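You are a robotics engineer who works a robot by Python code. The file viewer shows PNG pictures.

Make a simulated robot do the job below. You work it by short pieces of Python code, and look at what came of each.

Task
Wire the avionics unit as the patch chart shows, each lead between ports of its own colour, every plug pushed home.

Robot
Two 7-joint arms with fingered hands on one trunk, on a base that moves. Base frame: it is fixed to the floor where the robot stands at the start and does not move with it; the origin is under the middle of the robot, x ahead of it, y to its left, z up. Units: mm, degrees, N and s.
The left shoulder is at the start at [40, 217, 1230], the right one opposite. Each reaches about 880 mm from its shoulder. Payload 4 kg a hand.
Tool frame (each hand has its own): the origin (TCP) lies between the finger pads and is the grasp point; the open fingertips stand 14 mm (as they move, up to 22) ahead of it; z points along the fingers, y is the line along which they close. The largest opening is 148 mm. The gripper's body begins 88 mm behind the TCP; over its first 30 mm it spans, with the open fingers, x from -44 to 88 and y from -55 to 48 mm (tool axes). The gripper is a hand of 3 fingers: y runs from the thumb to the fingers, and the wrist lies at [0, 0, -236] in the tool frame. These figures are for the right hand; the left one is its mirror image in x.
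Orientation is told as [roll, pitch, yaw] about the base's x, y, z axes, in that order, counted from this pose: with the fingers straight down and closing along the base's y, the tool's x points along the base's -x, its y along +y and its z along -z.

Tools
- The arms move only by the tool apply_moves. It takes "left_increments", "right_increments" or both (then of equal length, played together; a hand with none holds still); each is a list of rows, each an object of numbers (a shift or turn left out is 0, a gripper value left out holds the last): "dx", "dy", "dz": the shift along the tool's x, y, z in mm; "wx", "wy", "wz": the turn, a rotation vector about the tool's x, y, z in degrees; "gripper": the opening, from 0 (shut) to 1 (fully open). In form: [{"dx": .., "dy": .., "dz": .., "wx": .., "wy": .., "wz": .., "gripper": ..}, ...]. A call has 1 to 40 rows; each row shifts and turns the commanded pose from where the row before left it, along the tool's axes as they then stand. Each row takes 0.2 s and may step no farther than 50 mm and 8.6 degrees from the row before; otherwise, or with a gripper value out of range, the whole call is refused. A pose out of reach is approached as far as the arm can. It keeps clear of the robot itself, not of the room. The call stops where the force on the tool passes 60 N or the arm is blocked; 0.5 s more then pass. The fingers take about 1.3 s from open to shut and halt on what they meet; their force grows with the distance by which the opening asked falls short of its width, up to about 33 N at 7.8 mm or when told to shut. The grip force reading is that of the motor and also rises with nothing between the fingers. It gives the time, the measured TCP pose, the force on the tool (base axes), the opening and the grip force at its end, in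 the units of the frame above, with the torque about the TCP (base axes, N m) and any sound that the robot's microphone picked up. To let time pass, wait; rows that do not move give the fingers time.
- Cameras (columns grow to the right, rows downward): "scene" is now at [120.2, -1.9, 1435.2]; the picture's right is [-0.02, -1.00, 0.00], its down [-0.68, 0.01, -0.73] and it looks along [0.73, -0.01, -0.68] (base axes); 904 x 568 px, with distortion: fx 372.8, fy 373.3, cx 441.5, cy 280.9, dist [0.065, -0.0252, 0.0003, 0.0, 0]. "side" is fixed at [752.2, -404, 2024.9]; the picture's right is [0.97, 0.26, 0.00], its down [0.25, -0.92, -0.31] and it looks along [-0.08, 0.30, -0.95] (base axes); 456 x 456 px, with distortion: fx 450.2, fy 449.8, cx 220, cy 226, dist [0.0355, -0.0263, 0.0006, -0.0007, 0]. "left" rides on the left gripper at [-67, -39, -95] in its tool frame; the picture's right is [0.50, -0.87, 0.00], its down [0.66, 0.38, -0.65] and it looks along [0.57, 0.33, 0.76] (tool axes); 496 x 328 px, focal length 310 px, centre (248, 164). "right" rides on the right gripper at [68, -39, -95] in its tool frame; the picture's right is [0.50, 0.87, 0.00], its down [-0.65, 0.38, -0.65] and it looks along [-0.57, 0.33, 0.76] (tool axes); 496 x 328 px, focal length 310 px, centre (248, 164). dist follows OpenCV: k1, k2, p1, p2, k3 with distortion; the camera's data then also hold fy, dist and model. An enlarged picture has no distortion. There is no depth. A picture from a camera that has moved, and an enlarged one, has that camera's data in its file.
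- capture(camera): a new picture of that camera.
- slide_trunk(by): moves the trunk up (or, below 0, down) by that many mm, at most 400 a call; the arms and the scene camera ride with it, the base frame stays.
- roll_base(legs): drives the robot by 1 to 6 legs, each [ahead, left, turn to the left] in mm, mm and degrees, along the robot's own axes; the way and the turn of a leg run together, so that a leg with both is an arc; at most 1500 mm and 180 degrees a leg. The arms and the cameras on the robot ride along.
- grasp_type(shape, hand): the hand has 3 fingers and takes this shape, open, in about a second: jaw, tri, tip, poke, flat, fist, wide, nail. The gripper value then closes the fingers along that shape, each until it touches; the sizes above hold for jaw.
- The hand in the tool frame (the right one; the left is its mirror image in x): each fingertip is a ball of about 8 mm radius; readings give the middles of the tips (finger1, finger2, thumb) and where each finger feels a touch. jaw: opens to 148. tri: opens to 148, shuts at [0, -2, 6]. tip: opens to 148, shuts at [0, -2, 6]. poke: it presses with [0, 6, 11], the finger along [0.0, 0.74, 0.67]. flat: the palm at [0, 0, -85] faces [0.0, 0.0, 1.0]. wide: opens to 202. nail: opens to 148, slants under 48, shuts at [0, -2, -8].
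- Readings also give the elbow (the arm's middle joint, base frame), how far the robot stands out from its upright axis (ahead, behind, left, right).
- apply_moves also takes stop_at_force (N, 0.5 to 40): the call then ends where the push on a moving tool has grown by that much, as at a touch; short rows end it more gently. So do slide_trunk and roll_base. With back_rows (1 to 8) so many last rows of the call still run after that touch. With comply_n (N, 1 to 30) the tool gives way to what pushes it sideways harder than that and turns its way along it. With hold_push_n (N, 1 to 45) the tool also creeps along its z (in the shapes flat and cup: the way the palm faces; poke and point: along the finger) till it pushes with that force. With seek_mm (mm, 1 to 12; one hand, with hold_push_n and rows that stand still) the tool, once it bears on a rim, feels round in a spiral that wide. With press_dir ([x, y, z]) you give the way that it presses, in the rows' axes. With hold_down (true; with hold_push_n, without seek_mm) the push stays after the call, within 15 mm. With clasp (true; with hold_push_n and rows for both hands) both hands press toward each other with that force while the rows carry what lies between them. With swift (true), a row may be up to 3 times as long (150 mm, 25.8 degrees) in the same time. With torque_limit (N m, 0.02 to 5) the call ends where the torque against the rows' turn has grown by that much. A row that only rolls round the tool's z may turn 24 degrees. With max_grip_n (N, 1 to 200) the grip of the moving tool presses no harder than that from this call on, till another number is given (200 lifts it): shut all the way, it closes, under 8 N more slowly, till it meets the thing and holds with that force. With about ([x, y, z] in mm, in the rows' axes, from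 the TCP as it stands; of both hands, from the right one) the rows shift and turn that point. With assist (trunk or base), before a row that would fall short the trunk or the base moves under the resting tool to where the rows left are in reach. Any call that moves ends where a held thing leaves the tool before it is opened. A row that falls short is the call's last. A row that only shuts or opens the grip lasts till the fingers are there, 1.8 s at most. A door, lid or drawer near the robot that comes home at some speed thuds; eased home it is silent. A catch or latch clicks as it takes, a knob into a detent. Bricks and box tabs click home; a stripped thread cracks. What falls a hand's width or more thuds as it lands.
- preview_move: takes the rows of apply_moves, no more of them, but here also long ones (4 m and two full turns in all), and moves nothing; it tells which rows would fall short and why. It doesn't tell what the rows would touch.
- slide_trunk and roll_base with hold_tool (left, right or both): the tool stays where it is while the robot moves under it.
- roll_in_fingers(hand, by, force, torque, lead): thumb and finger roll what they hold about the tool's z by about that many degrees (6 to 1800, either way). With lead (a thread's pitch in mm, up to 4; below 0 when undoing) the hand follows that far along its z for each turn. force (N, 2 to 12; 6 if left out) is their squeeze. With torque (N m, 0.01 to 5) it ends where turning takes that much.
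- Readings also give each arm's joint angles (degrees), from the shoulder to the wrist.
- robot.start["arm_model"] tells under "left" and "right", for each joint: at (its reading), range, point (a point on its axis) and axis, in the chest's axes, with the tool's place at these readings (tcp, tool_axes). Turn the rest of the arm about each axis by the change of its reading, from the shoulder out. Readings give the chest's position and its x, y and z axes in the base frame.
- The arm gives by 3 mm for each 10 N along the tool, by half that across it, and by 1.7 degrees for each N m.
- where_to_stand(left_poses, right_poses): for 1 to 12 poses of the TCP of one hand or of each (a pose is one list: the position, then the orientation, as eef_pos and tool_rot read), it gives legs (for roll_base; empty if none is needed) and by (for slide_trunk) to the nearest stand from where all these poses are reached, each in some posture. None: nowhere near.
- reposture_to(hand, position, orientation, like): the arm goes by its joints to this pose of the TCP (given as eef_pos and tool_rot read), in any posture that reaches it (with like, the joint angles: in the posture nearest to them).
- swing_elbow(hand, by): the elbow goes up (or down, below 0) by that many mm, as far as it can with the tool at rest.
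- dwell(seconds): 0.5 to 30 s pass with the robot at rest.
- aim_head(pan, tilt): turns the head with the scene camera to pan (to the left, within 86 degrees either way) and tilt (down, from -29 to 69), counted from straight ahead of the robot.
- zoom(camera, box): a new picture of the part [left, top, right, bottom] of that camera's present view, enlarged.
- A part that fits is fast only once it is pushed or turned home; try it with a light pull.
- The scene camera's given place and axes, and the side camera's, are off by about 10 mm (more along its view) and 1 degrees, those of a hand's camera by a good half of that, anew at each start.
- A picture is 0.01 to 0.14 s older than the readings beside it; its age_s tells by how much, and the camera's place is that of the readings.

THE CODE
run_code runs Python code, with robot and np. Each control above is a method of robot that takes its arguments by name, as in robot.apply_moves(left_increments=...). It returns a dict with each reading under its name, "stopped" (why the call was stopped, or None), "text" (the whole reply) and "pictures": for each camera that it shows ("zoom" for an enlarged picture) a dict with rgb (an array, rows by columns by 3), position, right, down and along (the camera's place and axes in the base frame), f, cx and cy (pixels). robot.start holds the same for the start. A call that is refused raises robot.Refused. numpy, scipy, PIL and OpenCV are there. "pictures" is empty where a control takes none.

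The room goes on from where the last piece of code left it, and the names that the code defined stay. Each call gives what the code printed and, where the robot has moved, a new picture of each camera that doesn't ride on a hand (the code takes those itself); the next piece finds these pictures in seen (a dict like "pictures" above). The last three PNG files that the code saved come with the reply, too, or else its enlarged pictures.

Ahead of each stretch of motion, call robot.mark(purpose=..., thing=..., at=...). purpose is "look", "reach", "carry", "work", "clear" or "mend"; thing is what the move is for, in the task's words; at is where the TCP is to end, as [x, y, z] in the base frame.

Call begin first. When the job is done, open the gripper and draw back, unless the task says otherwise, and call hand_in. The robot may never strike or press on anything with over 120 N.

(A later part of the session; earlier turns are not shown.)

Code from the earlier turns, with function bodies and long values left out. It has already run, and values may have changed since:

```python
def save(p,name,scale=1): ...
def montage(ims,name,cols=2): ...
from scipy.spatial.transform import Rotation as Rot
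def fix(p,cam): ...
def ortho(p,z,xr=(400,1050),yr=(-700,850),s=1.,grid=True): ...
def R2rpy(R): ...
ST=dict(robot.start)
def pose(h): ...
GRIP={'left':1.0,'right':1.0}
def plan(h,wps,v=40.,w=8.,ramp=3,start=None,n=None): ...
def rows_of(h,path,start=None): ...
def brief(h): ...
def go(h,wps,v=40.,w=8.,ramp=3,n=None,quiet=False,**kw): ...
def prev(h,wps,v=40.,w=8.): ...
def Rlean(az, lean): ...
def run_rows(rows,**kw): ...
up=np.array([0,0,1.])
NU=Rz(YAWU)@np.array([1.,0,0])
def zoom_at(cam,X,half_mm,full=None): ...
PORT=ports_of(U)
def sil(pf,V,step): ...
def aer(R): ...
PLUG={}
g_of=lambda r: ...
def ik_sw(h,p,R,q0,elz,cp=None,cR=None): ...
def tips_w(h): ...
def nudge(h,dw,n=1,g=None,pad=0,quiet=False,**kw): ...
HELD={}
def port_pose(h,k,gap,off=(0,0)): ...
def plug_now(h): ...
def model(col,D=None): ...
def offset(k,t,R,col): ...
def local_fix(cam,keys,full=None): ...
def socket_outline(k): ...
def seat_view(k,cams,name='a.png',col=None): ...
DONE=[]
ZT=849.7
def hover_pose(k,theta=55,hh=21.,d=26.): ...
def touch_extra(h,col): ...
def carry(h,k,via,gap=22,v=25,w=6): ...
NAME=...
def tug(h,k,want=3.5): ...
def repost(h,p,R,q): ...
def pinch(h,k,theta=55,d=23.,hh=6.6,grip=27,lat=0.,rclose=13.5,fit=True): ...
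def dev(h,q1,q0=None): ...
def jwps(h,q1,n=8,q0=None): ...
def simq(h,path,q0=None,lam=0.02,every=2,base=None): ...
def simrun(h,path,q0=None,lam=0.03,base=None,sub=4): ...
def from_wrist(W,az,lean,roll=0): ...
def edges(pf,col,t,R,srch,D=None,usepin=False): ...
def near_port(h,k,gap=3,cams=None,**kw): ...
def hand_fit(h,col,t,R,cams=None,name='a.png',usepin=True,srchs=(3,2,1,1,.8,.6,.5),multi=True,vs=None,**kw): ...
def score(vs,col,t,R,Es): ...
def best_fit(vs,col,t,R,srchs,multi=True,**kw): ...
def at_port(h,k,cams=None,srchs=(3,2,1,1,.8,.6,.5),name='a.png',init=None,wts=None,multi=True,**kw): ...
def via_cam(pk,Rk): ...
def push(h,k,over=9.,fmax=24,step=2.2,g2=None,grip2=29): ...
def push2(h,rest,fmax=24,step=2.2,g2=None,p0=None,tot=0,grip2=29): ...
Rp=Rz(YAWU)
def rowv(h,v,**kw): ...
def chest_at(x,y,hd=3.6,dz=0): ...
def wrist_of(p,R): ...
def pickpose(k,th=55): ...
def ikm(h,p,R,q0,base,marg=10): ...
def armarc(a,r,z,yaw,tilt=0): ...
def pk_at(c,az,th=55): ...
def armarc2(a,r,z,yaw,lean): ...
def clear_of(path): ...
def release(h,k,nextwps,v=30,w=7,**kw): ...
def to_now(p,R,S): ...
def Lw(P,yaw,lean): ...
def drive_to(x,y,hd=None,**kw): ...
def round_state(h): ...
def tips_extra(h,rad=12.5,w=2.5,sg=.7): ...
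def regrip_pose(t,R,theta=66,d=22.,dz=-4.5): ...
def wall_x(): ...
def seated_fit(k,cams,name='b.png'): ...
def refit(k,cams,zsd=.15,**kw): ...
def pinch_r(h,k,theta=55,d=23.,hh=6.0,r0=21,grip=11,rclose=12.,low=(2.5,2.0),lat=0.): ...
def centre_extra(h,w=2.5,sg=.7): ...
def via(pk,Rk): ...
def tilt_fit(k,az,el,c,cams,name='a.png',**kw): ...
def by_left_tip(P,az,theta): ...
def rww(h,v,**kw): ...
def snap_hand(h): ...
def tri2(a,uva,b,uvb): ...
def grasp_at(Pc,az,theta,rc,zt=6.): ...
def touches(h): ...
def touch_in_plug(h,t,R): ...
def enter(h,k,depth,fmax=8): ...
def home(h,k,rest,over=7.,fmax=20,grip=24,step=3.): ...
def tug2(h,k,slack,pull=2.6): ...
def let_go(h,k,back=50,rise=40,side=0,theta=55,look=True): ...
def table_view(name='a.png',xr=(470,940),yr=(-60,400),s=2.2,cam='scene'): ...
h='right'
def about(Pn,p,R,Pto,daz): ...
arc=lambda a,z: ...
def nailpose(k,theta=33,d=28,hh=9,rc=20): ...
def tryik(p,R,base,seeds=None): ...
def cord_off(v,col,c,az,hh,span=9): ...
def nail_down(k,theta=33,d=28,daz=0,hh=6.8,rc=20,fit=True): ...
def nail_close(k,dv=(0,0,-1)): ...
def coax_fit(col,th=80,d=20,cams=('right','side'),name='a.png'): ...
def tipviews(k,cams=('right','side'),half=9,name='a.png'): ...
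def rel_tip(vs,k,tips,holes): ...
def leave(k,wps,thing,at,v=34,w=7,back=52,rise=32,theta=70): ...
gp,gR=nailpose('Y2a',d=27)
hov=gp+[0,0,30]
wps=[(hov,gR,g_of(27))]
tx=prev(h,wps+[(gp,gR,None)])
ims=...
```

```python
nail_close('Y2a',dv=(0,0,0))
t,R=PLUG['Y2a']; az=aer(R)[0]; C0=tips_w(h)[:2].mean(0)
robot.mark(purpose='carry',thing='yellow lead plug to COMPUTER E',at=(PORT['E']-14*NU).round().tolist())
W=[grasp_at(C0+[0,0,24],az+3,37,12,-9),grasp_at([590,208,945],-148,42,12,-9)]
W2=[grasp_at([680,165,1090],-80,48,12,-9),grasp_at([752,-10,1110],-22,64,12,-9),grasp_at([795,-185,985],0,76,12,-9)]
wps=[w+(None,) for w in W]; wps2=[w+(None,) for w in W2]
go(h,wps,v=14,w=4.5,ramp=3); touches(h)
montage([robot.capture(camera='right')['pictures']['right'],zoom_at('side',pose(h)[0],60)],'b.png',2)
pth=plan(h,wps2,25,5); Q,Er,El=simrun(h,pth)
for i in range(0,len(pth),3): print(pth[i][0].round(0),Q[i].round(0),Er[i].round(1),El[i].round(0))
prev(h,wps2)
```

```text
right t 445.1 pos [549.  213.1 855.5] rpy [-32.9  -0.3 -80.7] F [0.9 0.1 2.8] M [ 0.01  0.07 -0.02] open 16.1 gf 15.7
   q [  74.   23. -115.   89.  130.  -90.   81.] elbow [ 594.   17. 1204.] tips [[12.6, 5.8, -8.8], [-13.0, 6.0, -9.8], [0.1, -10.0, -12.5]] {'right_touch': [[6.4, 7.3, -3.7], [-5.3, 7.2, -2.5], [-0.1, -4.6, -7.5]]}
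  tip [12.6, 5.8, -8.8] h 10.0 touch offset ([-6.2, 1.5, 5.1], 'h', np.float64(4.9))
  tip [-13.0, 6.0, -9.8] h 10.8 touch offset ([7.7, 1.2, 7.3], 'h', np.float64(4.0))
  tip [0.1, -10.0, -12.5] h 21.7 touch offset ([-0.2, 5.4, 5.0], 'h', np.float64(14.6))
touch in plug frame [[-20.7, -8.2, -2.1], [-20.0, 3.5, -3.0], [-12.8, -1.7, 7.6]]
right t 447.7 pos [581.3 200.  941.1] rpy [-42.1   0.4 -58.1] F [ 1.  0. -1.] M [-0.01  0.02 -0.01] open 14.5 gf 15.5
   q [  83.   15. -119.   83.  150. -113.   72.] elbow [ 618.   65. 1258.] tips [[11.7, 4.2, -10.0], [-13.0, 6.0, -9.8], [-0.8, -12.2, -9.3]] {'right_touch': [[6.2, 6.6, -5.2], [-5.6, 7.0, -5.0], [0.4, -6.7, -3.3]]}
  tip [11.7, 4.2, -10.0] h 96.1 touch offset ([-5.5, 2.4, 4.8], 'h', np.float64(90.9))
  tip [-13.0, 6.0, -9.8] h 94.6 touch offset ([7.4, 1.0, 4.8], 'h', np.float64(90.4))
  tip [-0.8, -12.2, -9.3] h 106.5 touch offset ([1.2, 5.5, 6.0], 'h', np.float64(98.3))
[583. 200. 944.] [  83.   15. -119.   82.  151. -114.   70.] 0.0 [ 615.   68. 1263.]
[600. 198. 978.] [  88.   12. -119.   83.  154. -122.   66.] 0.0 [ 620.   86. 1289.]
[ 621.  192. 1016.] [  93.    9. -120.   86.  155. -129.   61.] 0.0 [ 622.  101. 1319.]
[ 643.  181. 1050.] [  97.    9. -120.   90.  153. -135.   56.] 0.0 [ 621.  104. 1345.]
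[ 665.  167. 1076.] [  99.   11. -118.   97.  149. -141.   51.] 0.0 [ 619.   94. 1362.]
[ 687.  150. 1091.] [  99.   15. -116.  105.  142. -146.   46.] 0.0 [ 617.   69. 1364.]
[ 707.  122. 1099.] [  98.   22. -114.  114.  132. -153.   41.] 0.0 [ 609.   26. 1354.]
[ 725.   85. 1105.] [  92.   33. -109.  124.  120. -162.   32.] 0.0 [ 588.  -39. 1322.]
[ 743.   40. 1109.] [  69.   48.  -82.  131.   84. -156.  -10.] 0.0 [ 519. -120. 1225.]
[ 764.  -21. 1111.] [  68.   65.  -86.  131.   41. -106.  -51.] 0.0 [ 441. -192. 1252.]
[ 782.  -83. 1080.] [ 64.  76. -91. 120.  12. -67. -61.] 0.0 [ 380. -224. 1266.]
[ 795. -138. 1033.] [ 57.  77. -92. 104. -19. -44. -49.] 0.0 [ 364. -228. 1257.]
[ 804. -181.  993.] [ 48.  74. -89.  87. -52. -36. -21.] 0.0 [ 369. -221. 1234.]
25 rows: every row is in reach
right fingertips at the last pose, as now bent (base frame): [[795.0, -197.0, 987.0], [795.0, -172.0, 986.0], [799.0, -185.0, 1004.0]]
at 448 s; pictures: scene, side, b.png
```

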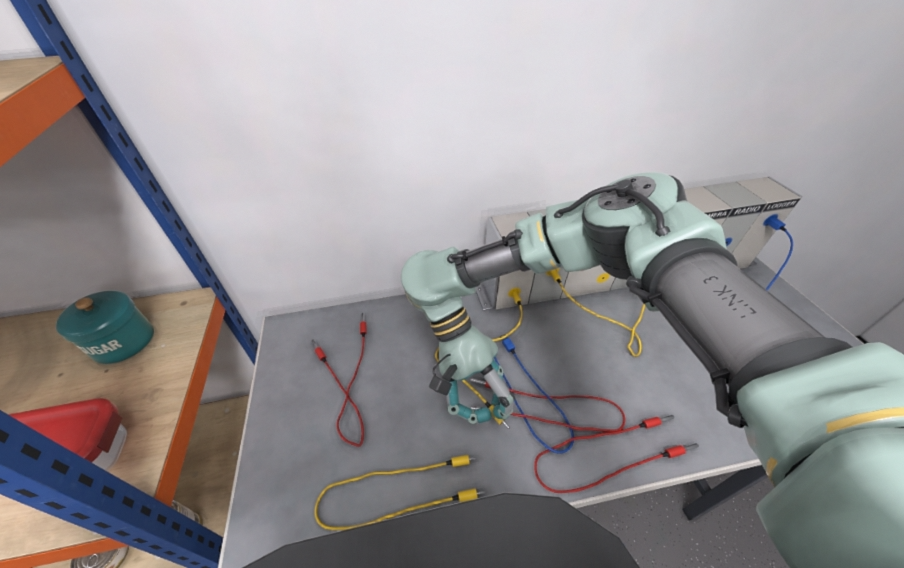

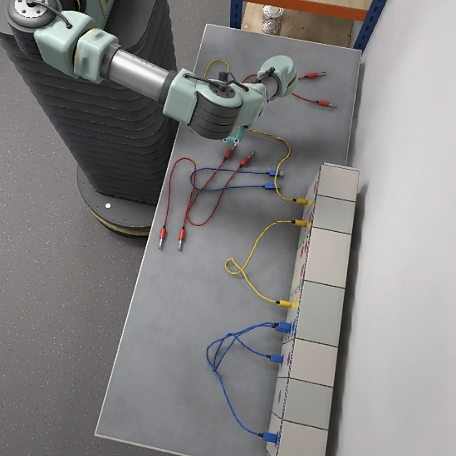

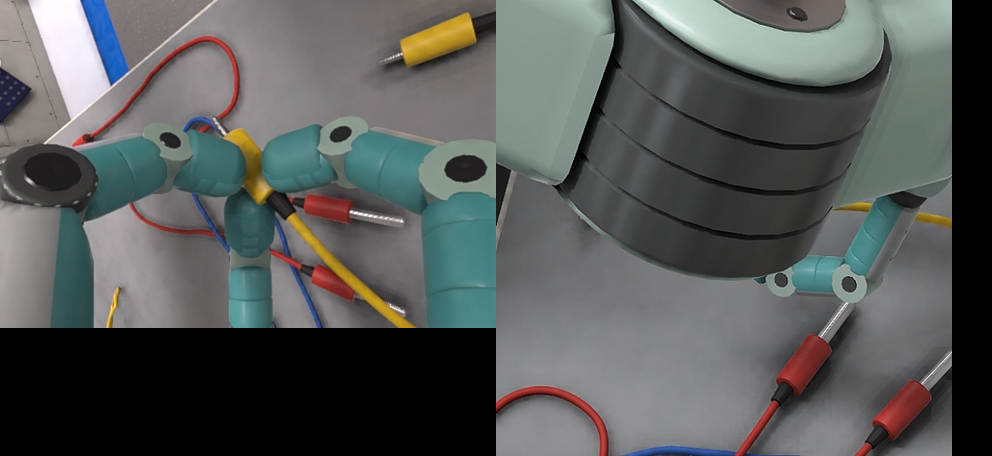

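```python
t,R=coax_fit('y',th=52,d=18,cams=('right','scene'))
touch_in_plug(h,t,R)
```

```text
fit t [569.26 193.95 941.04] az/el/roll [-148.9   -4.6   -0.5] n [(75, 40, 35), (45, 54, 29)] scores [195, 193, 194, 195, 192]
tips in plug frame [[-23.4, -10.8, 2.8], [-24.8, 13.9, 1.3], [-11.8, 1.9, 14.2]] theta 46.7
axis in tool [ 0.014 -0.685  0.728] front in tool [ 1.2 -9.9  9.1]
touch in plug frame [[-21.6, -5.3, -2.3], [-21.9, 6.5, -2.7], [-11.2, 0.7, 6.1]]
at 448 s; pictures: a.png
```

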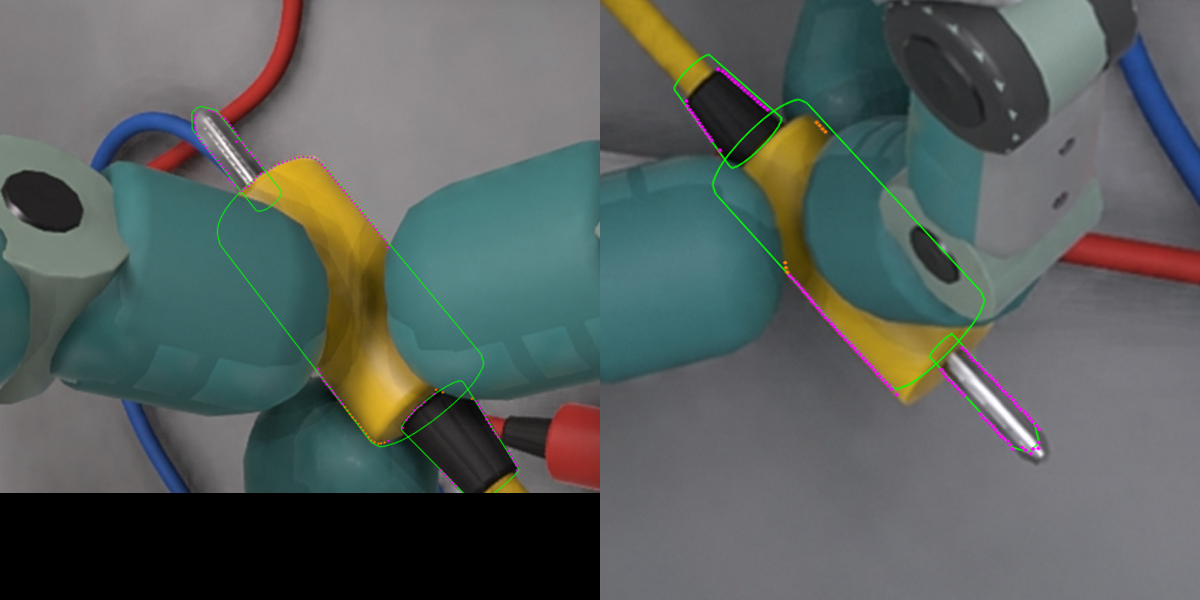

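```python
W2=[grasp_at([670,175,1055],-88,32,12,-9),grasp_at([745,10,1085],-28,44,12,-9),grasp_at([800,-185,975],2,58,12,-9)]
wps2=[w+(None,) for w in W2]
pth=plan(h,wps2,25,5); Q,Er,El=simrun(h,pth); print(Q.min(0).round(),Q.max(0).round(),np.abs(np.diff(Q,axis=0)).max(0).round())
tx=prev(h,wps2)
if 'every row' in tx:
    go(h,wps2,v=22,w=5.5,ramp=4,max_grip_n=19); touches(h)
    montage([robot.capture(camera='right')['pictures']['right'],zoom_at('side',pose(h)[0],60)],'b.png',2)
    table_view('c.png',xr=(470,940),yr=(-330,300),s=1.7,cam='scene')
```

```text
[  44.   15. -119.   82.   19. -145. -107.] [ 94.  76. -70. 124. 150. -13.  70.] [ 5.  5.  6.  6.  9. 13. 14.]
24 rows: every row is in reach
right fingertips at the last pose, as now bent (base frame): [[801.0, -198.0, 977.0], [799.0, -173.0, 976.0], [809.0, -185.0, 992.0]]
right t 455.6 pos [ 811.9 -186.1  976.1] rpy [-58.1  -0.2  91.9] F [-1.  -0.5 -1.1] M [-0.01 -0.02 -0.02] open 13.0 gf 18.7
   q [  43.   75.  -72.   86.   17.  -14. -104.] elbow [ 367. -227. 1235.] tips [[11.7, 4.5, -10.7], [-12.1, 5.0, -11.2], [-0.1, -9.4, -10.7]] {'right_touch': [[6.3, 5.7, -6.4], [-7.0, 5.8, -6.2], [-0.8, -5.1, -4.0]]}
  tip [11.7, 4.5, -10.7] h 128.2 touch offset ([-5.4, 1.2, 4.3], 'h', np.float64(124.9))
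  tip [-12.1, 5.0, -11.2] h 128.1 touch offset ([5.1, 0.8, 5.0], 'h', np.float64(124.8))
  tip [-0.1, -9.4, -10.7] h 140.0 touch offset ([-0.7, 4.3, 6.7], 'h', np.float64(132.8))
at 456 s; pictures: scene, side, b.png, c.png
```

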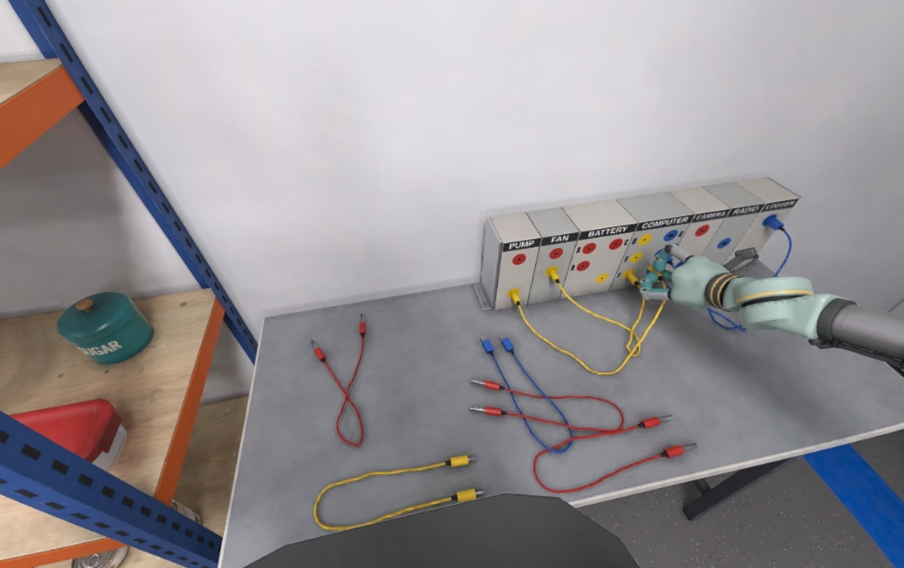

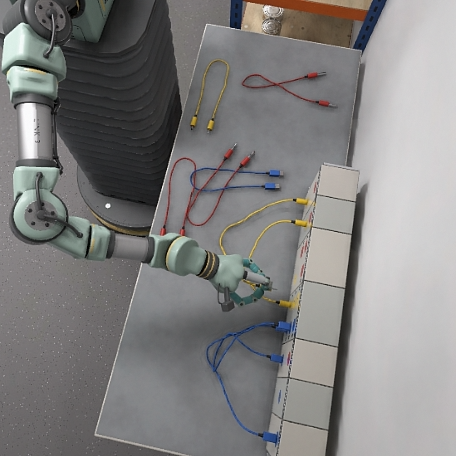

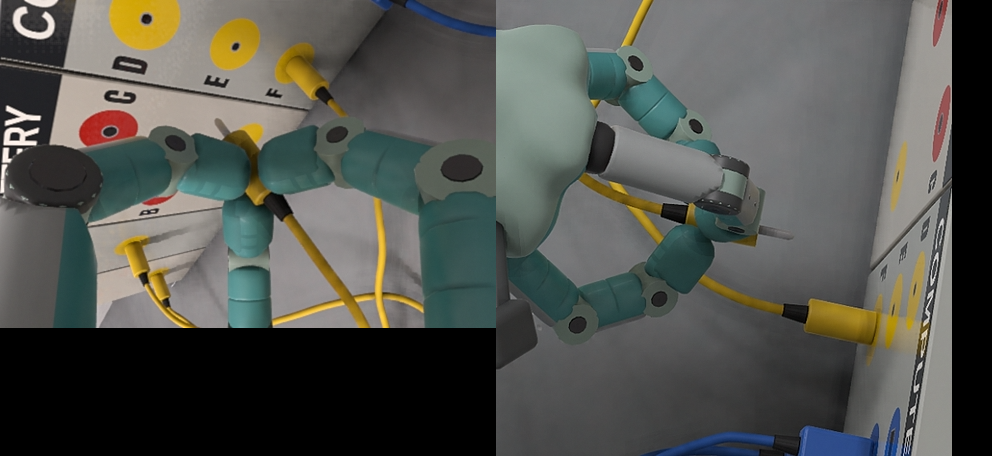

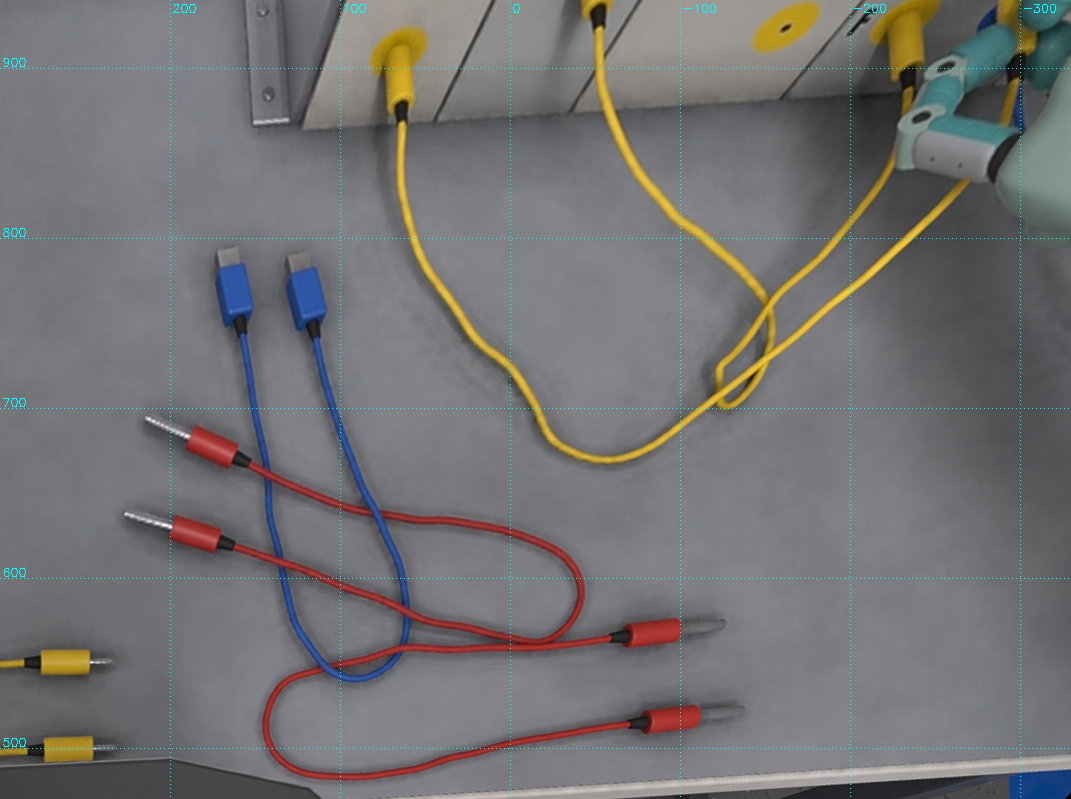

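```python
t,R=hand_fit(h,'y',*plug_now(h),cams=('right','side'),srchs=(4,3,2,1,1,.8,.6,.5)); touch_in_plug(h,t,R); print(HELD[h][2][:,0].round(3),HELD[h][1].round(1))
sv=fix(zoom_at('side',pose(h)[0]-[25,0,0],60),'side'); hv=fix(robot.capture(camera='right')['pictures']['right'],'right'); cv_=fix(zoom_at('scene',pose(h)[0]-[25,0,0],45),'scene')
montage([sv,cv_],'b.png',2)
```

```text
fit t [ 824.72 -183.47  979.05] az/el/roll [3.2 4.7 0.1] n [(36, 38, 38), (20, 44, 31)] scores [159, 159, 159, 158, 160]
tips in plug frame [[-24.7, -13.4, 0.9], [-24.8, 10.5, 0.8], [-16.1, -1.8, 12.0]] theta 53.4
touch in plug frame [[-21.8, -8.0, -2.7], [-21.4, 5.3, -2.9], [-13.3, -1.1, 4.6]]
[-0.023 -0.595  0.803] [-2.2 -9.3  9.4]
at 456 s; pictures: a.png, b.png
```

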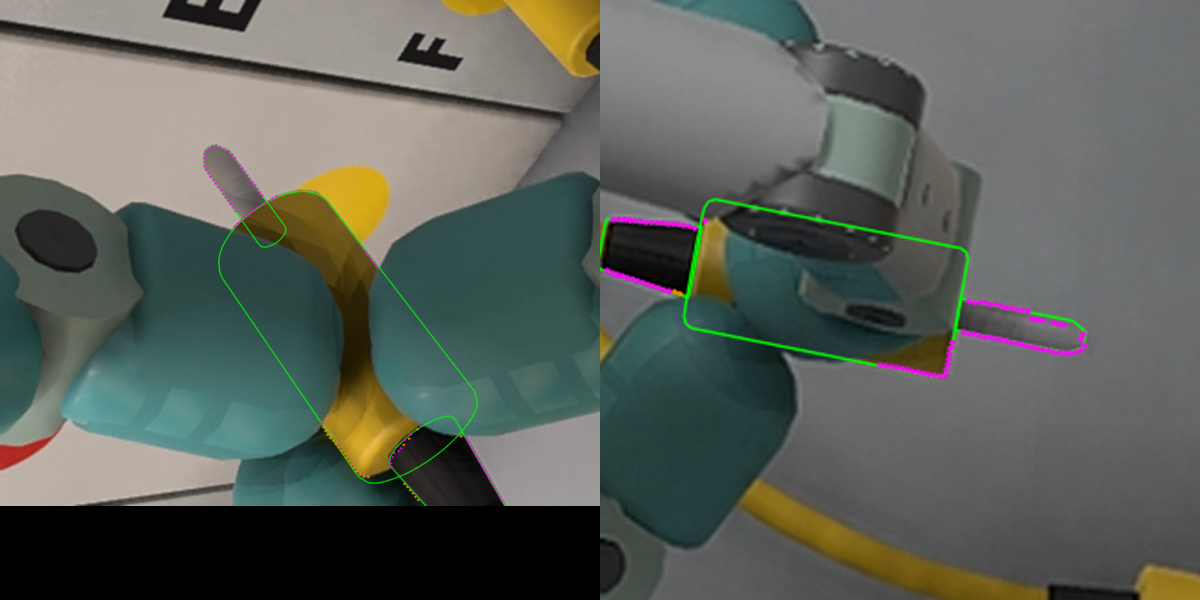

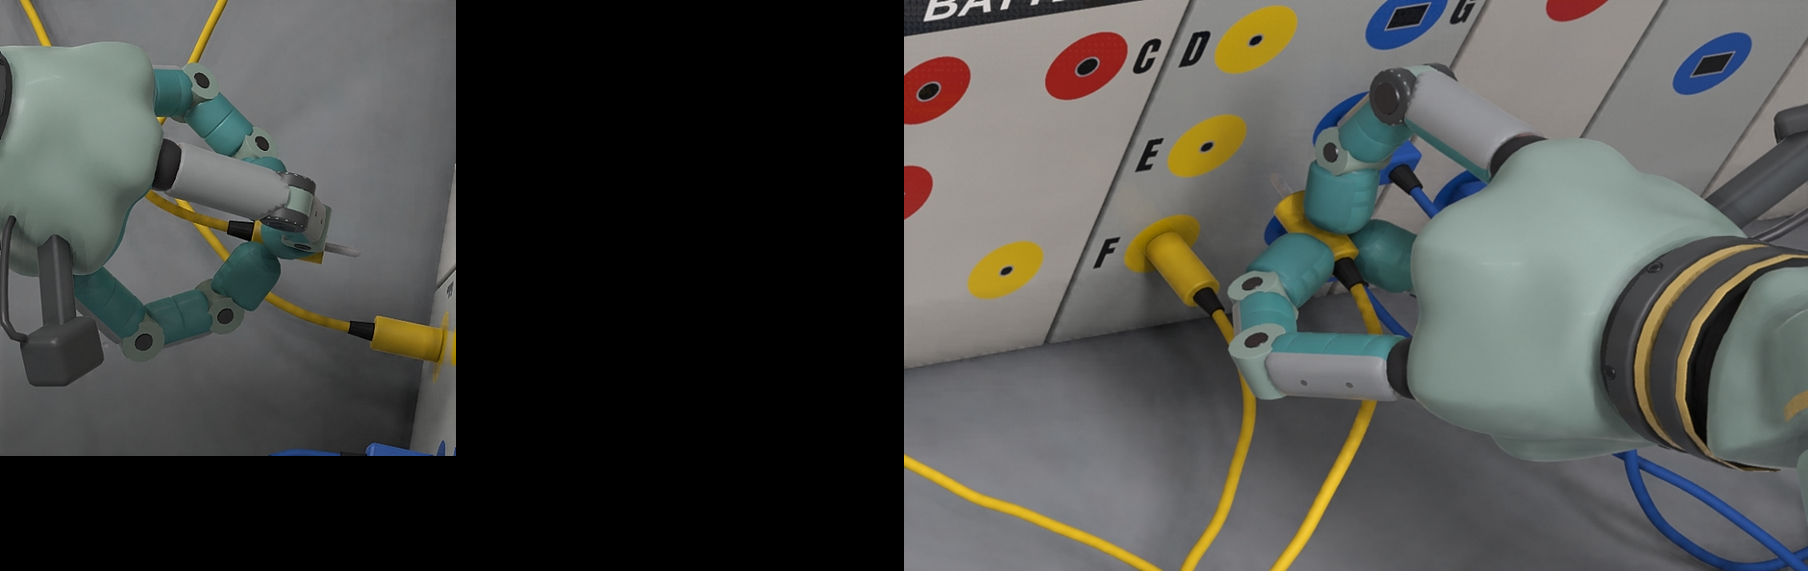

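```python
def lean_about(p,R,C,deg):
    Q=Rot.from_rotvec(np.radians(-deg)*Rp[:,1]).as_matrix(); return C+Q@(p-C),Q@R
pk,Rk=port_pose(h,'E',6); print(pk.round(1),R2rpy(Rk).round(1))
tip=PORT['E']-6*NU; pk,Rk=lean_about(pk,Rk,tip,3); print(pk.round(1),R2rpy(Rk).round(1))
pin=pk+13*NU; C=pin+Rk@np.array([0,5.7,-6.3]); pe,Re=lean_about(pin,Rk,C,14)
wps=[(pk-15*NU+[0,0,5],Rk,None),(pk,Rk,None)]
pth=plan(h,wps+[(pin,Rk,None),(pe+8*NU,Re,None)],5,2); Q,Er,El=simrun(h,pth)
for i in range(0,len(pth),2): print(pth[i][0].round(0),Q[i].round(0),Er[i].round(1),El[i].round(0))
prev(h,wps)
```

```text
[ 852.9 -198.6  948.6] [-53.4   0.   92.4]
[ 853.1 -198.6  947.2] [-56.4  -0.1  92.4]
[ 812. -187.  975.] [  45.   74.  -74.   84.   18.  -13. -105.] 0.0 [ 369. -224. 1234.]
[ 816. -190.  970.] [  47.   73.  -76.   82.   19.  -11. -107.] 0.0 [ 375. -222. 1234.]
[ 822. -195.  964.] [  50.   72.  -80.   79.   21.   -9. -109.] 0.0 [ 383. -218. 1233.]
[ 829. -198.  958.] [  53.   71.  -84.   76.   23.   -7. -111.] 0.0 [ 393. -214. 1232.]
[ 837. -200.  953.] [  55.   69.  -87.   73.   24.   -6. -112.] 0.0 [ 403. -209. 1230.]
[ 845. -199.  949.] [  57.   67.  -89.   71.   24.   -4. -112.] 0.0 [ 413. -204. 1228.]
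[ 855. -198.  947.] [  59.   66.  -92.   68.   25.   -3. -112.] 0.0 [ 423. -199. 1227.]
[ 865. -198.  947.] [  61.   64.  -95.   65.   25.   -2. -112.] 0.0 [ 433. -193. 1228.]
[ 871. -197.  948.] [  54.   63.  -84.   64.   22.   -1. -114.] 0.0 [ 428. -190. 1209.]
[ 873. -197.  948.] [  44.   62.  -68.   63.   18.    0. -118.] 0.0 [ 416. -187. 1184.]
[ 873. -197.  949.] [  36.   59.  -55.   62.   15.    3. -122.] 0.0 [ 406. -180. 1161.]
[ 873. -197.  949.] [  31.   57.  -47.   61.   12.    5. -126.] 0.0 [ 400. -174. 1145.]
4 rows: every row is in reach
right fingertips at the last pose, as now bent (base frame): [[842.0, -210.0, 950.0], [840.0, -186.0, 950.0], [849.0, -198.0, 962.0]]
at 456 s; pictures: scene, side
```

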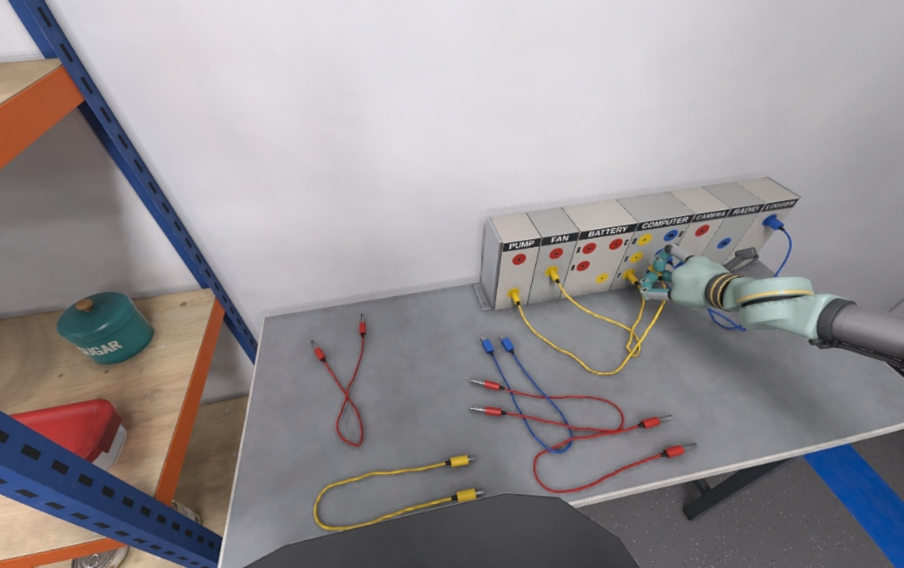

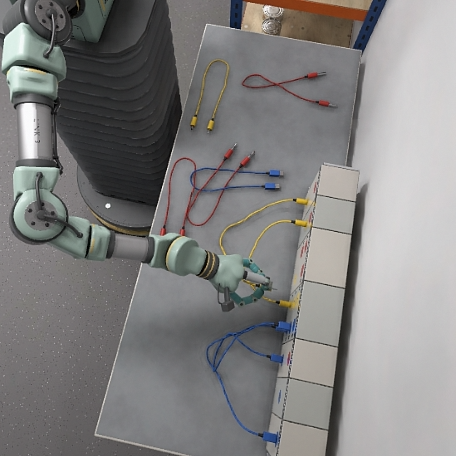

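```python
q0=np.array(ST['right_joint angles'],float); p,R=pose(h)
q=q0
for z in (1250,1270,1290,1310):
    q,e,el=ik_sw(h,p,R,q,z); Q,Er,El=simrun(h,pth,q0=q); print(z,q.round(0),round(e,1),'-> port',Q[12].round(0),'end',Q[-1].round(0),Er.max().round(1))
```

```text
1250 [ 56.  75. -89.  85.   0. -13. -84.] 0.0 -> port [ 61.  66. -95.  68.   1.  -3. -87.] end [  29.   56.  -42.   61.  -13.    5. -103.] 0.0
1270 [  72.   74. -110.   85.  -21.  -14.  -56.] 0.0 -> port [  64.   66. -100.   68.  -29.   -3.  -55.] end [ 26.  54. -36.  61. -46.   7. -75.] 0.0
1290 [  86.   72. -129.   85.  -35.  -18.  -34.] 0.0 -> port [  69.   65. -109.   68.  -57.   -6.  -22.] end [ 23.  51. -25.  61. -73.  11. -57.] 0.1
1310 [  96.   68. -146.   85.  -43.  -23.  -17.] 0.0 -> port [  82.   62. -132.   68.  -67.  -15.    4.] end [  70.   59. -123.   61.  -69.  -34.   14.] 0.0
at 456 s; pictures: none, as the robot has not moved
```

```python
go(h,wps,v=10,w=3,ramp=3); touches(h)
t,R,vs=at_port(h,'E'); tv=tipviews('E',name='b.png')
```

```text
right t 457.9 pos [ 852.1 -197.9  948. ] rpy [-56.7   0.   92.4] F [ 0.2 -1.5 -0.1] M [-0.01  0.   -0.02] open 13.8 gf 19.2
   q [  56.   67.  -88.   70.   23.   -4. -111.] elbow [ 417. -205. 1225.] tips [[12.2, 3.2, -11.4], [-11.8, 4.2, -10.2], [-0.3, -9.0, -13.9]] {'right_touch': [[6.2, 3.4, -7.6], [-6.5, 4.6, -7.2], [-0.9, -2.6, -7.6]]}
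  tip [12.2, 3.2, -11.4] h 101.9 touch offset ([-6.0, 0.2, 3.8], 'h', np.float64(99.6))
  tip [-11.8, 4.2, -10.2] h 100.4 touch offset ([5.3, 0.4, 3.0], 'h', np.float64(98.4))
  tip [-0.3, -9.0, -13.9] h 113.5 touch offset ([-0.6, 6.4, 6.3], 'h', np.float64(104.6))
right [('E', 0.96), ('D', 1.0), ('B', 1.0)] [-0.97 -0.17 -0.03 -0.   -0.05 -0.  ]
side [('E', 0.58), ('D', 0.6), ('G', 0.65), ('C', 0.61), ('BATy', 0.65), ('B', 0.6)] [ 0.   -0.    0.01  0.   -0.    0.  ]
fit t [ 866.41 -195.51  947.53] az/el/roll [ 4.6  0.5 -0.1] n [(60, 35, 39), (0, 46, 45)] scores [180, 180, 179, 178, 178]
tips in plug frame [[-26.2, -13.0, 4.3], [-24.8, 11.0, 2.8], [-21.0, -0.7, 15.8]] theta 56.1
E tip (gap,left,up) [ 5.51  0.55 -2.8 ] yaw/pitch/roll [ 0.9  0.5 -0.1]
at 458 s; pictures: scene, side, a.png, b.png
```

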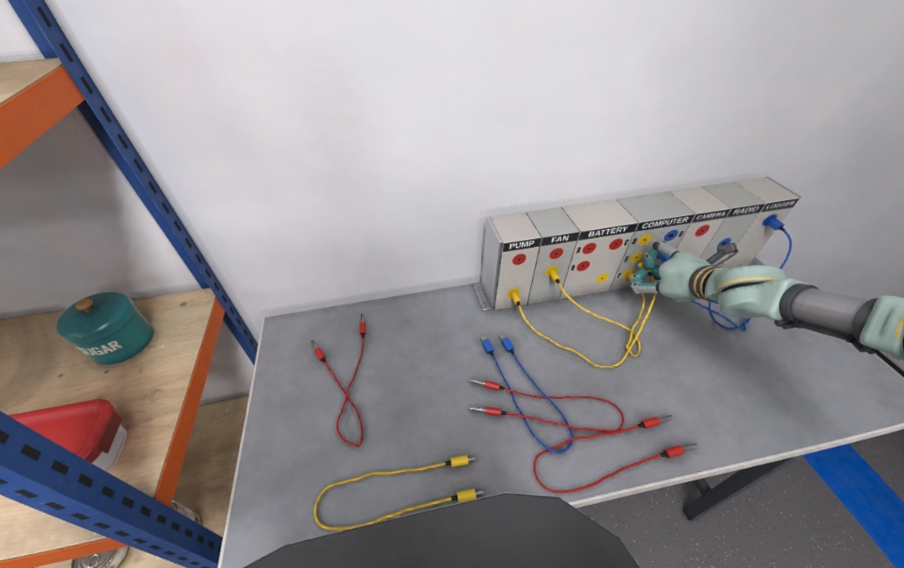

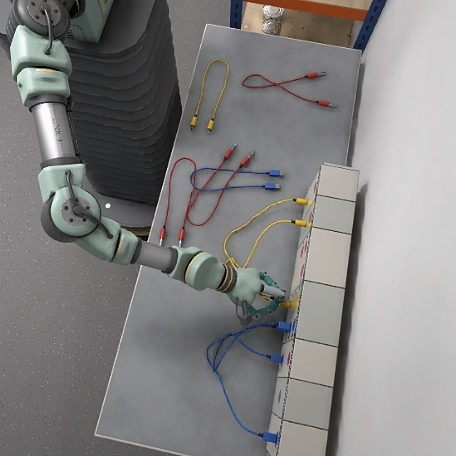

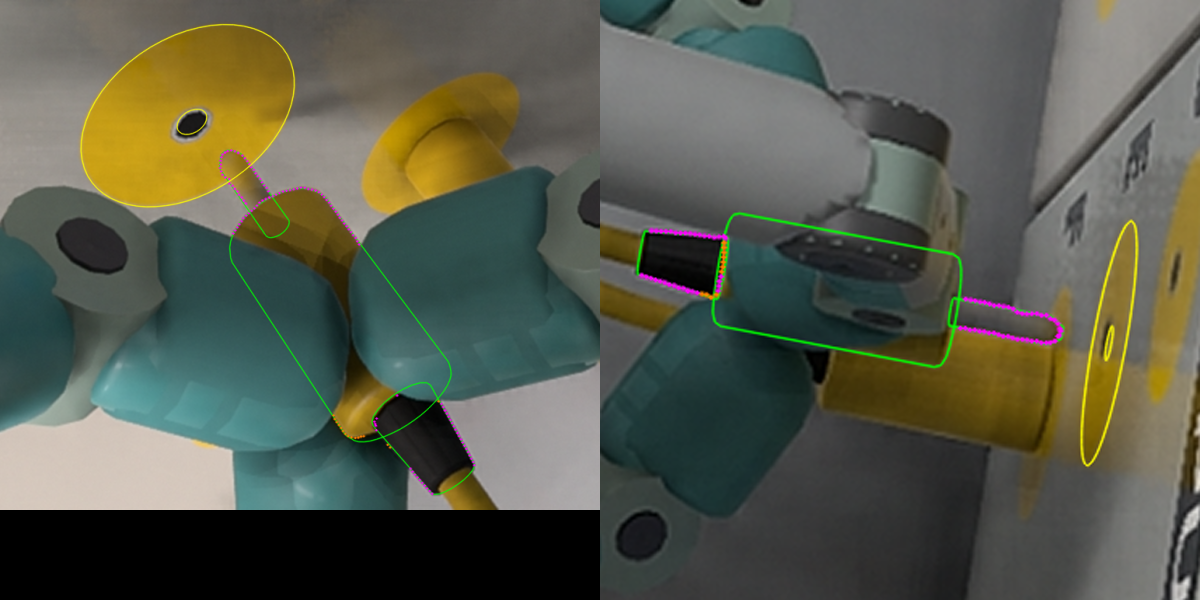

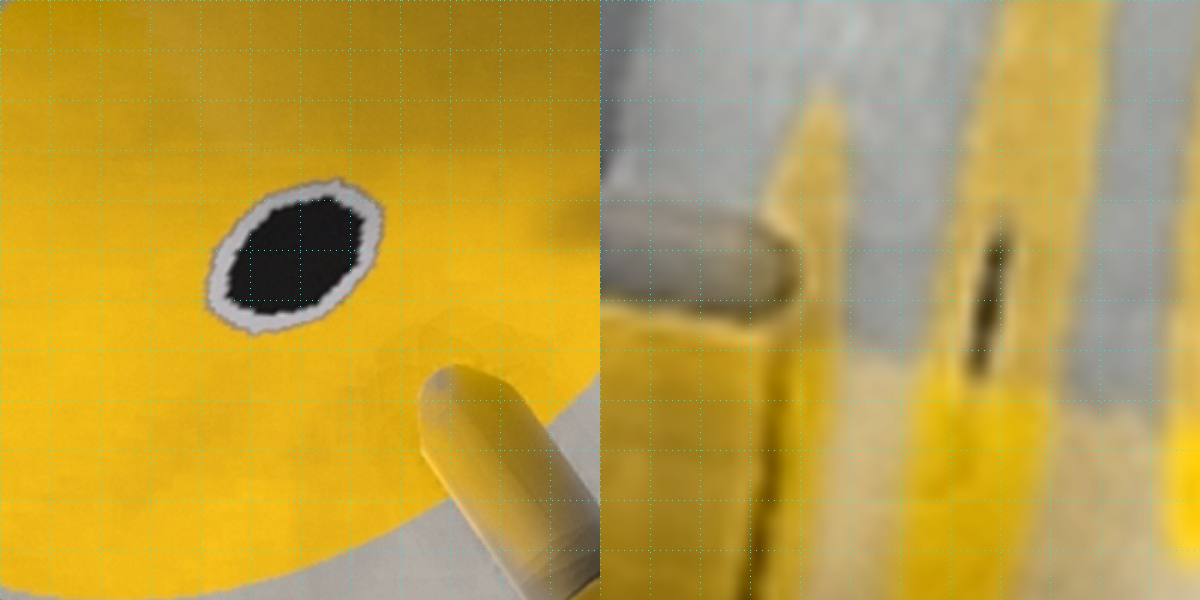

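```python
o=rel_tip(tv,'E',[(441,383),(199,275)],[(295,257),(391,305)])
p0=pose(h)[0]; robot.mark(purpose='work',thing='push the plug home in '+NAME['E'],at=(p0+19*NU).round().tolist())
dl,du=-(o[1]+.55)/2,-(o[2]-2.8)/2; print(dl,du)
rows=[rowv(h,[2.0,dl,du]),rowv(h,[1.5,0,0])]+[rowv(h,[3.,0,0]) for _ in range(3)]
res=run_rows({h:rows},stop_at_force=7,max_grip_n=14); print('adv',(Rp.T@(pose(h)[0]-p0)).round(1),'F',(Rp.T@np.array(ST[h+'_wrist_force'])).round(1)); brief(h)
seat_view('E',('right','side'));
```

```text
tip (gap,left,up) [ 5.41  0.14 -2.64] res [-0.01  0.05  0.02  0.05]
-0.3473515100825335 2.72133850490053
adv [11.5  1.1  1.7] F [-4.2  1.2  0.7]
right t 459.5 pos [ 863.5 -196.1  949.7] rpy [-56.5   0.1  92.6] F [-4.3  0.9  0.7] M [ 0.01 -0.02 -0.01] open 13.8 gf 14.4
   q [  61.   65.  -93.   68.   24.   -3. -111.] elbow [ 427. -198. 1231.] tips [[12.3, 3.3, -10.5], [-11.8, 4.2, -10.2], [0.4, -9.7, -10.9]] {'right_touch': [[6.3, 6.1, -7.8], [-7.2, 5.7, -6.9], [-0.2, -4.3, -4.6]]}
at 460 s; pictures: scene, side, a.png
```

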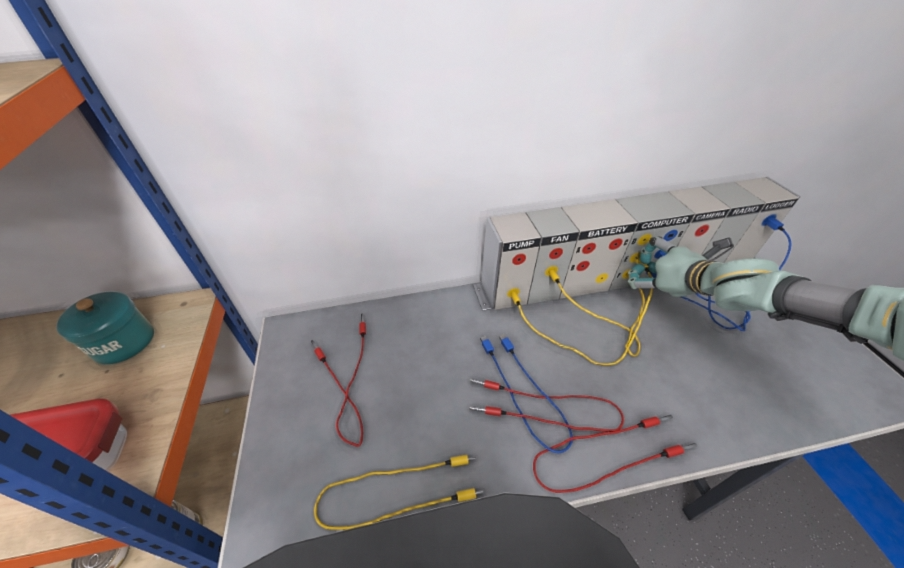

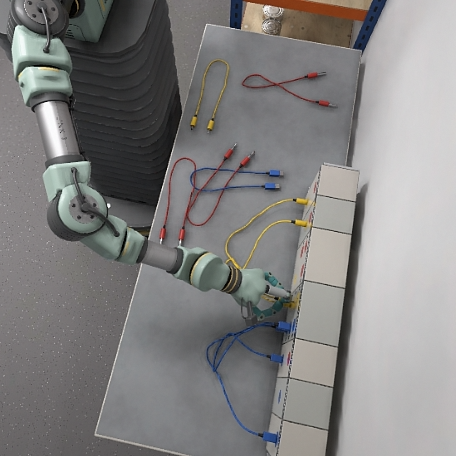

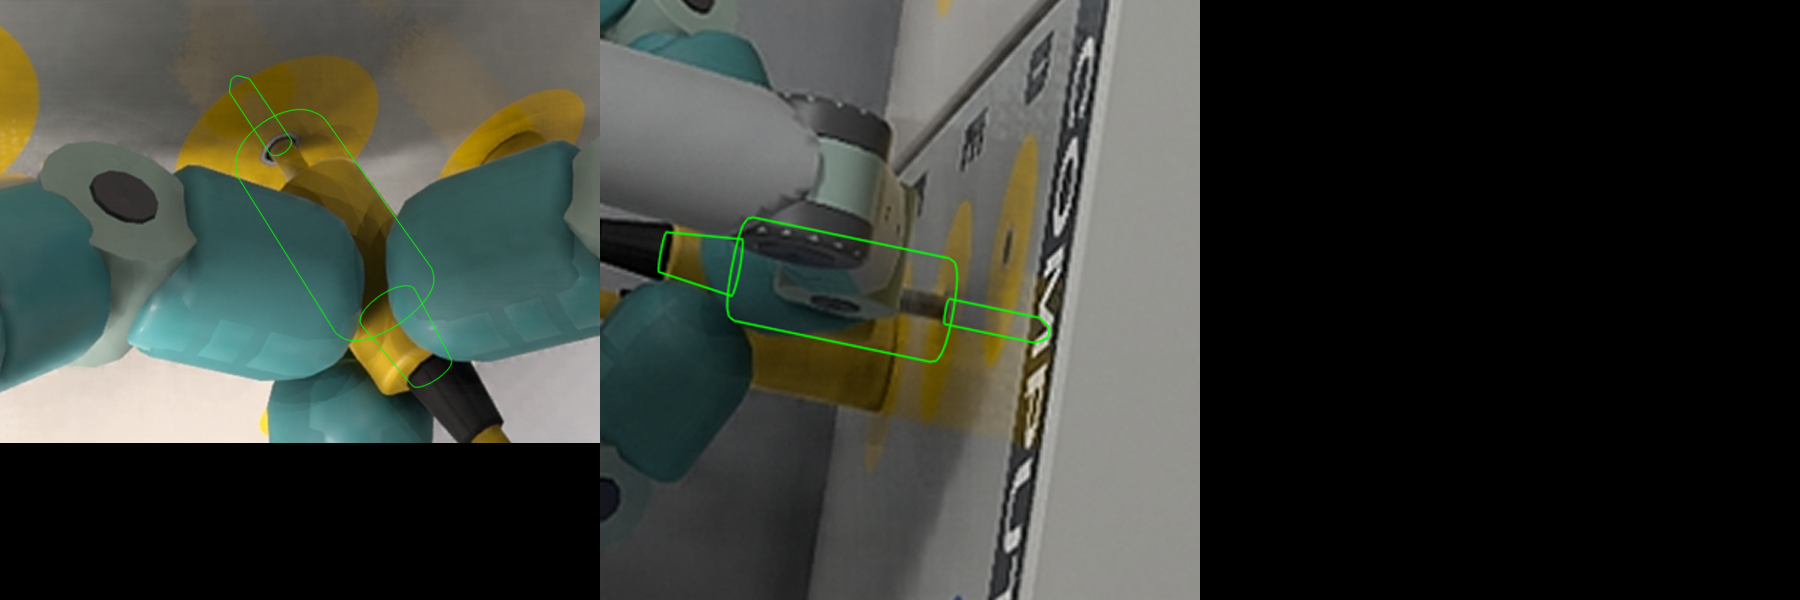

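```python
p,R=pose(h); C=p+R@np.array([0,5.8,-7.3]); pe,Re=lean_about(p,R,C,11)
go(h,[(pe+1.5*NU,Re,None)],v=3,w=2.2,ramp=2,stop_at_force=10); touches(h)
t,R,vs=at_port(h,'E',init=(PORT['E']-6.5*NU,Rp)); touch_in_plug(h,t,R)
```

```text
STOP: stopped in row 7 (right hand): the held thing left the tool; the commanded pose is now the measured one ['stopped in row 7 (right hand): the held thing left the tool; the commanded pose is now the measured one']
right t 461.6 pos [ 864.1 -197.5  951.7] rpy [-66.7   0.2  92.7] F [ 0.   0.1 -0.8] M [-0.02  0.04  0.  ] open 13.9 gf 14.0
   q [  32.   61.  -52.   66.   10.    0. -118.] elbow [ 393. -191. 1163.] tips [[12.3, 3.3, -10.5], [-12.8, 5.0, -10.3], [0.6, -8.4, -12.9]] {'right_touch': [[6.0, 5.3, -7.6], [-7.2, 4.8, -8.1], None]}
  tip [12.3, 3.3, -10.5] h 103.2 touch offset ([-6.3, 2.0, 2.9], 'h', np.float64(100.2))
  tip [-12.8, 5.0, -10.3] h 101.4 touch offset ([5.6, -0.2, 2.2], 'h', np.float64(100.8))
  tip [0.6, -8.4, -12.9] h 114.8 touch offset None
right [('E', 0.6), ('D', 0.86), ('B', 1.0)] [-0.85 -0.15 -0.12  0.04 -0.01  0.01]
side [('E', 0.53), ('D', 0.61), ('G', 0.65), ('C', 0.64), ('BATy', 0.6), ('B', 0.53)] [ 0.    0.    0.01  0.   -0.    0.  ]
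fit t [ 878.4  -195.07  950.36] az/el/roll [ 4.3  1.9 -0. ] n [(14, 22, 47), (9, 40, 31)] scores [124, 125, 123, 123, 122]
tips in plug frame [[-25.6, -13.3, 3.4], [-25.5, 11.8, 1.6], [-22.5, -1.7, 14.9]] theta 64.7
E tip (gap,left,up) [-6.48  0.15  0.36] yaw/pitch/roll [ 0.6  1.9 -0. ]
touch in plug frame [[-23.7, -7.1, 0.3], [-23.6, 6.1, 0.9], None]
at 469 s; pictures: scene, side, a.png
```

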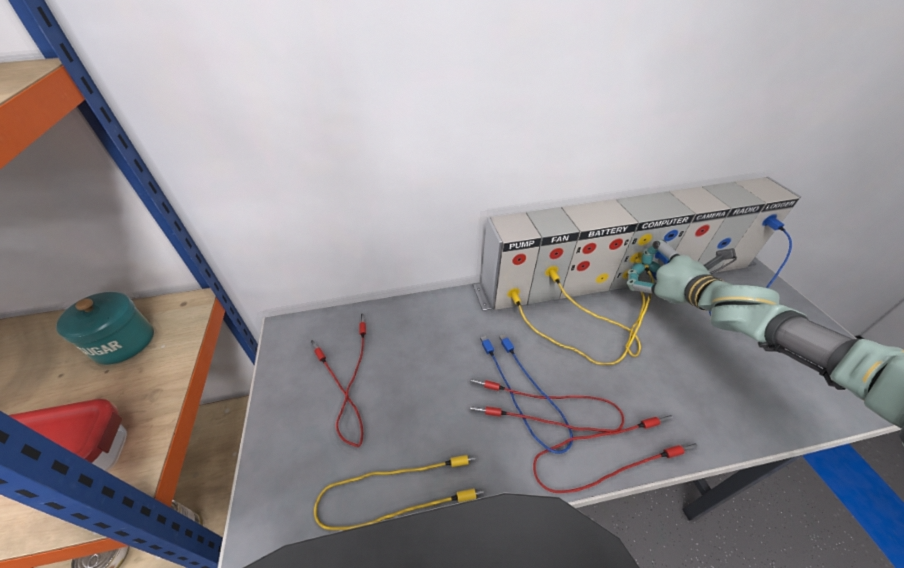

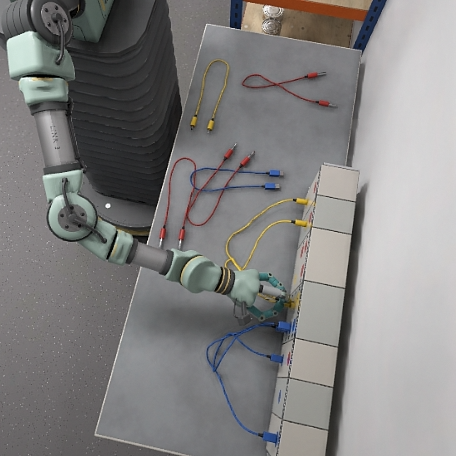

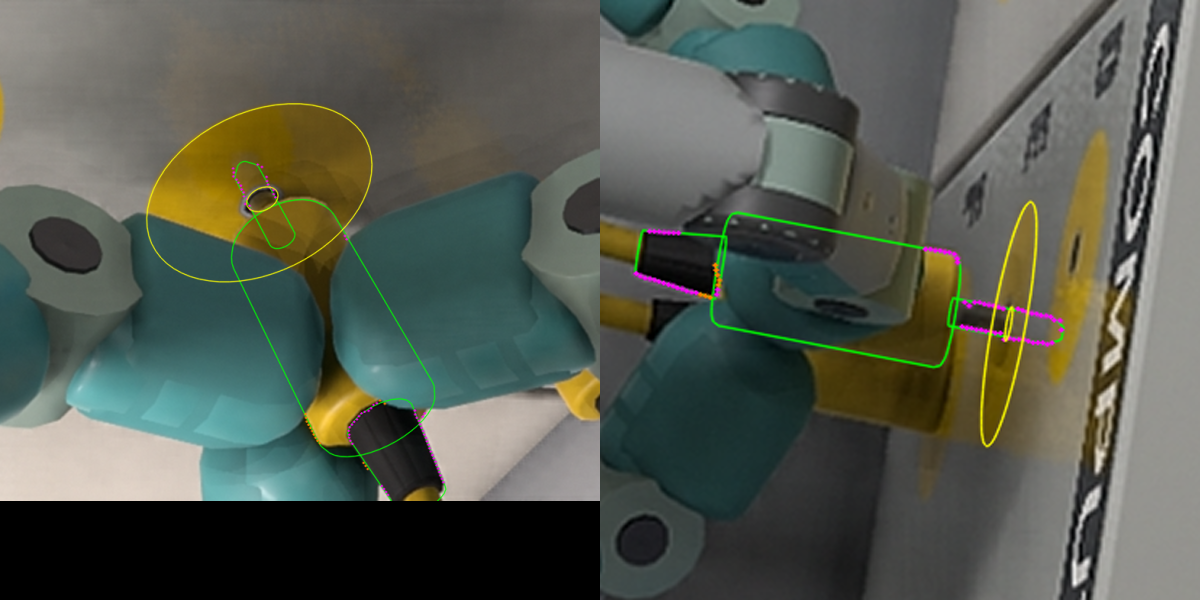

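```python
nudge(h,[0,0,-.6],quiet=True) if False else None
ok,sl=home(h,'E',7.1,over=7,grip=20); print(ok,sl); touches(h); brief(h)
seat_view('E',('right','side'));
```

```text
pushed: adv [13.6  0.2  4.6] of 7.1 F [-2.5  0.8  7.5] tips [[8.1, 1.8, -9.4], [-7.9, 0.7, -10.6], [0.5, -10.0, -8.0]] gf 0.0
False 0.45750975000440697
  tip [8.1, 1.8, -9.4] h 108.6 touch offset ([-5.6, 1.4, 5.2], 'h', np.float64(105.3))
  tip [-7.9, 0.7, -10.6] h 110.1 touch offset ([3.7, 1.6, 5.6], 'h', np.float64(106.4))
  tip [0.5, -10.0, -8.0] h 118.9 touch offset None
right t 472.7 pos [ 877.7 -196.4  956.3] rpy [-67.    0.2  92.6] F [-2.8 -0.2  7.9] M [0.   0.08 0.01] open 4.6 gf 0.0
   q [  37.   60.  -57.   63.   10.    2. -117.] elbow [ 411. -184. 1166.] tips [[8.1, 1.8, -9.4], [-7.9, 0.7, -10.6], [0.5, -10.0, -8.0]] {'right_touch': [[2.5, 3.2, -4.2], [-4.2, 2.3, -5.0], None]}
at 473 s; pictures: scene, side, a.png
```

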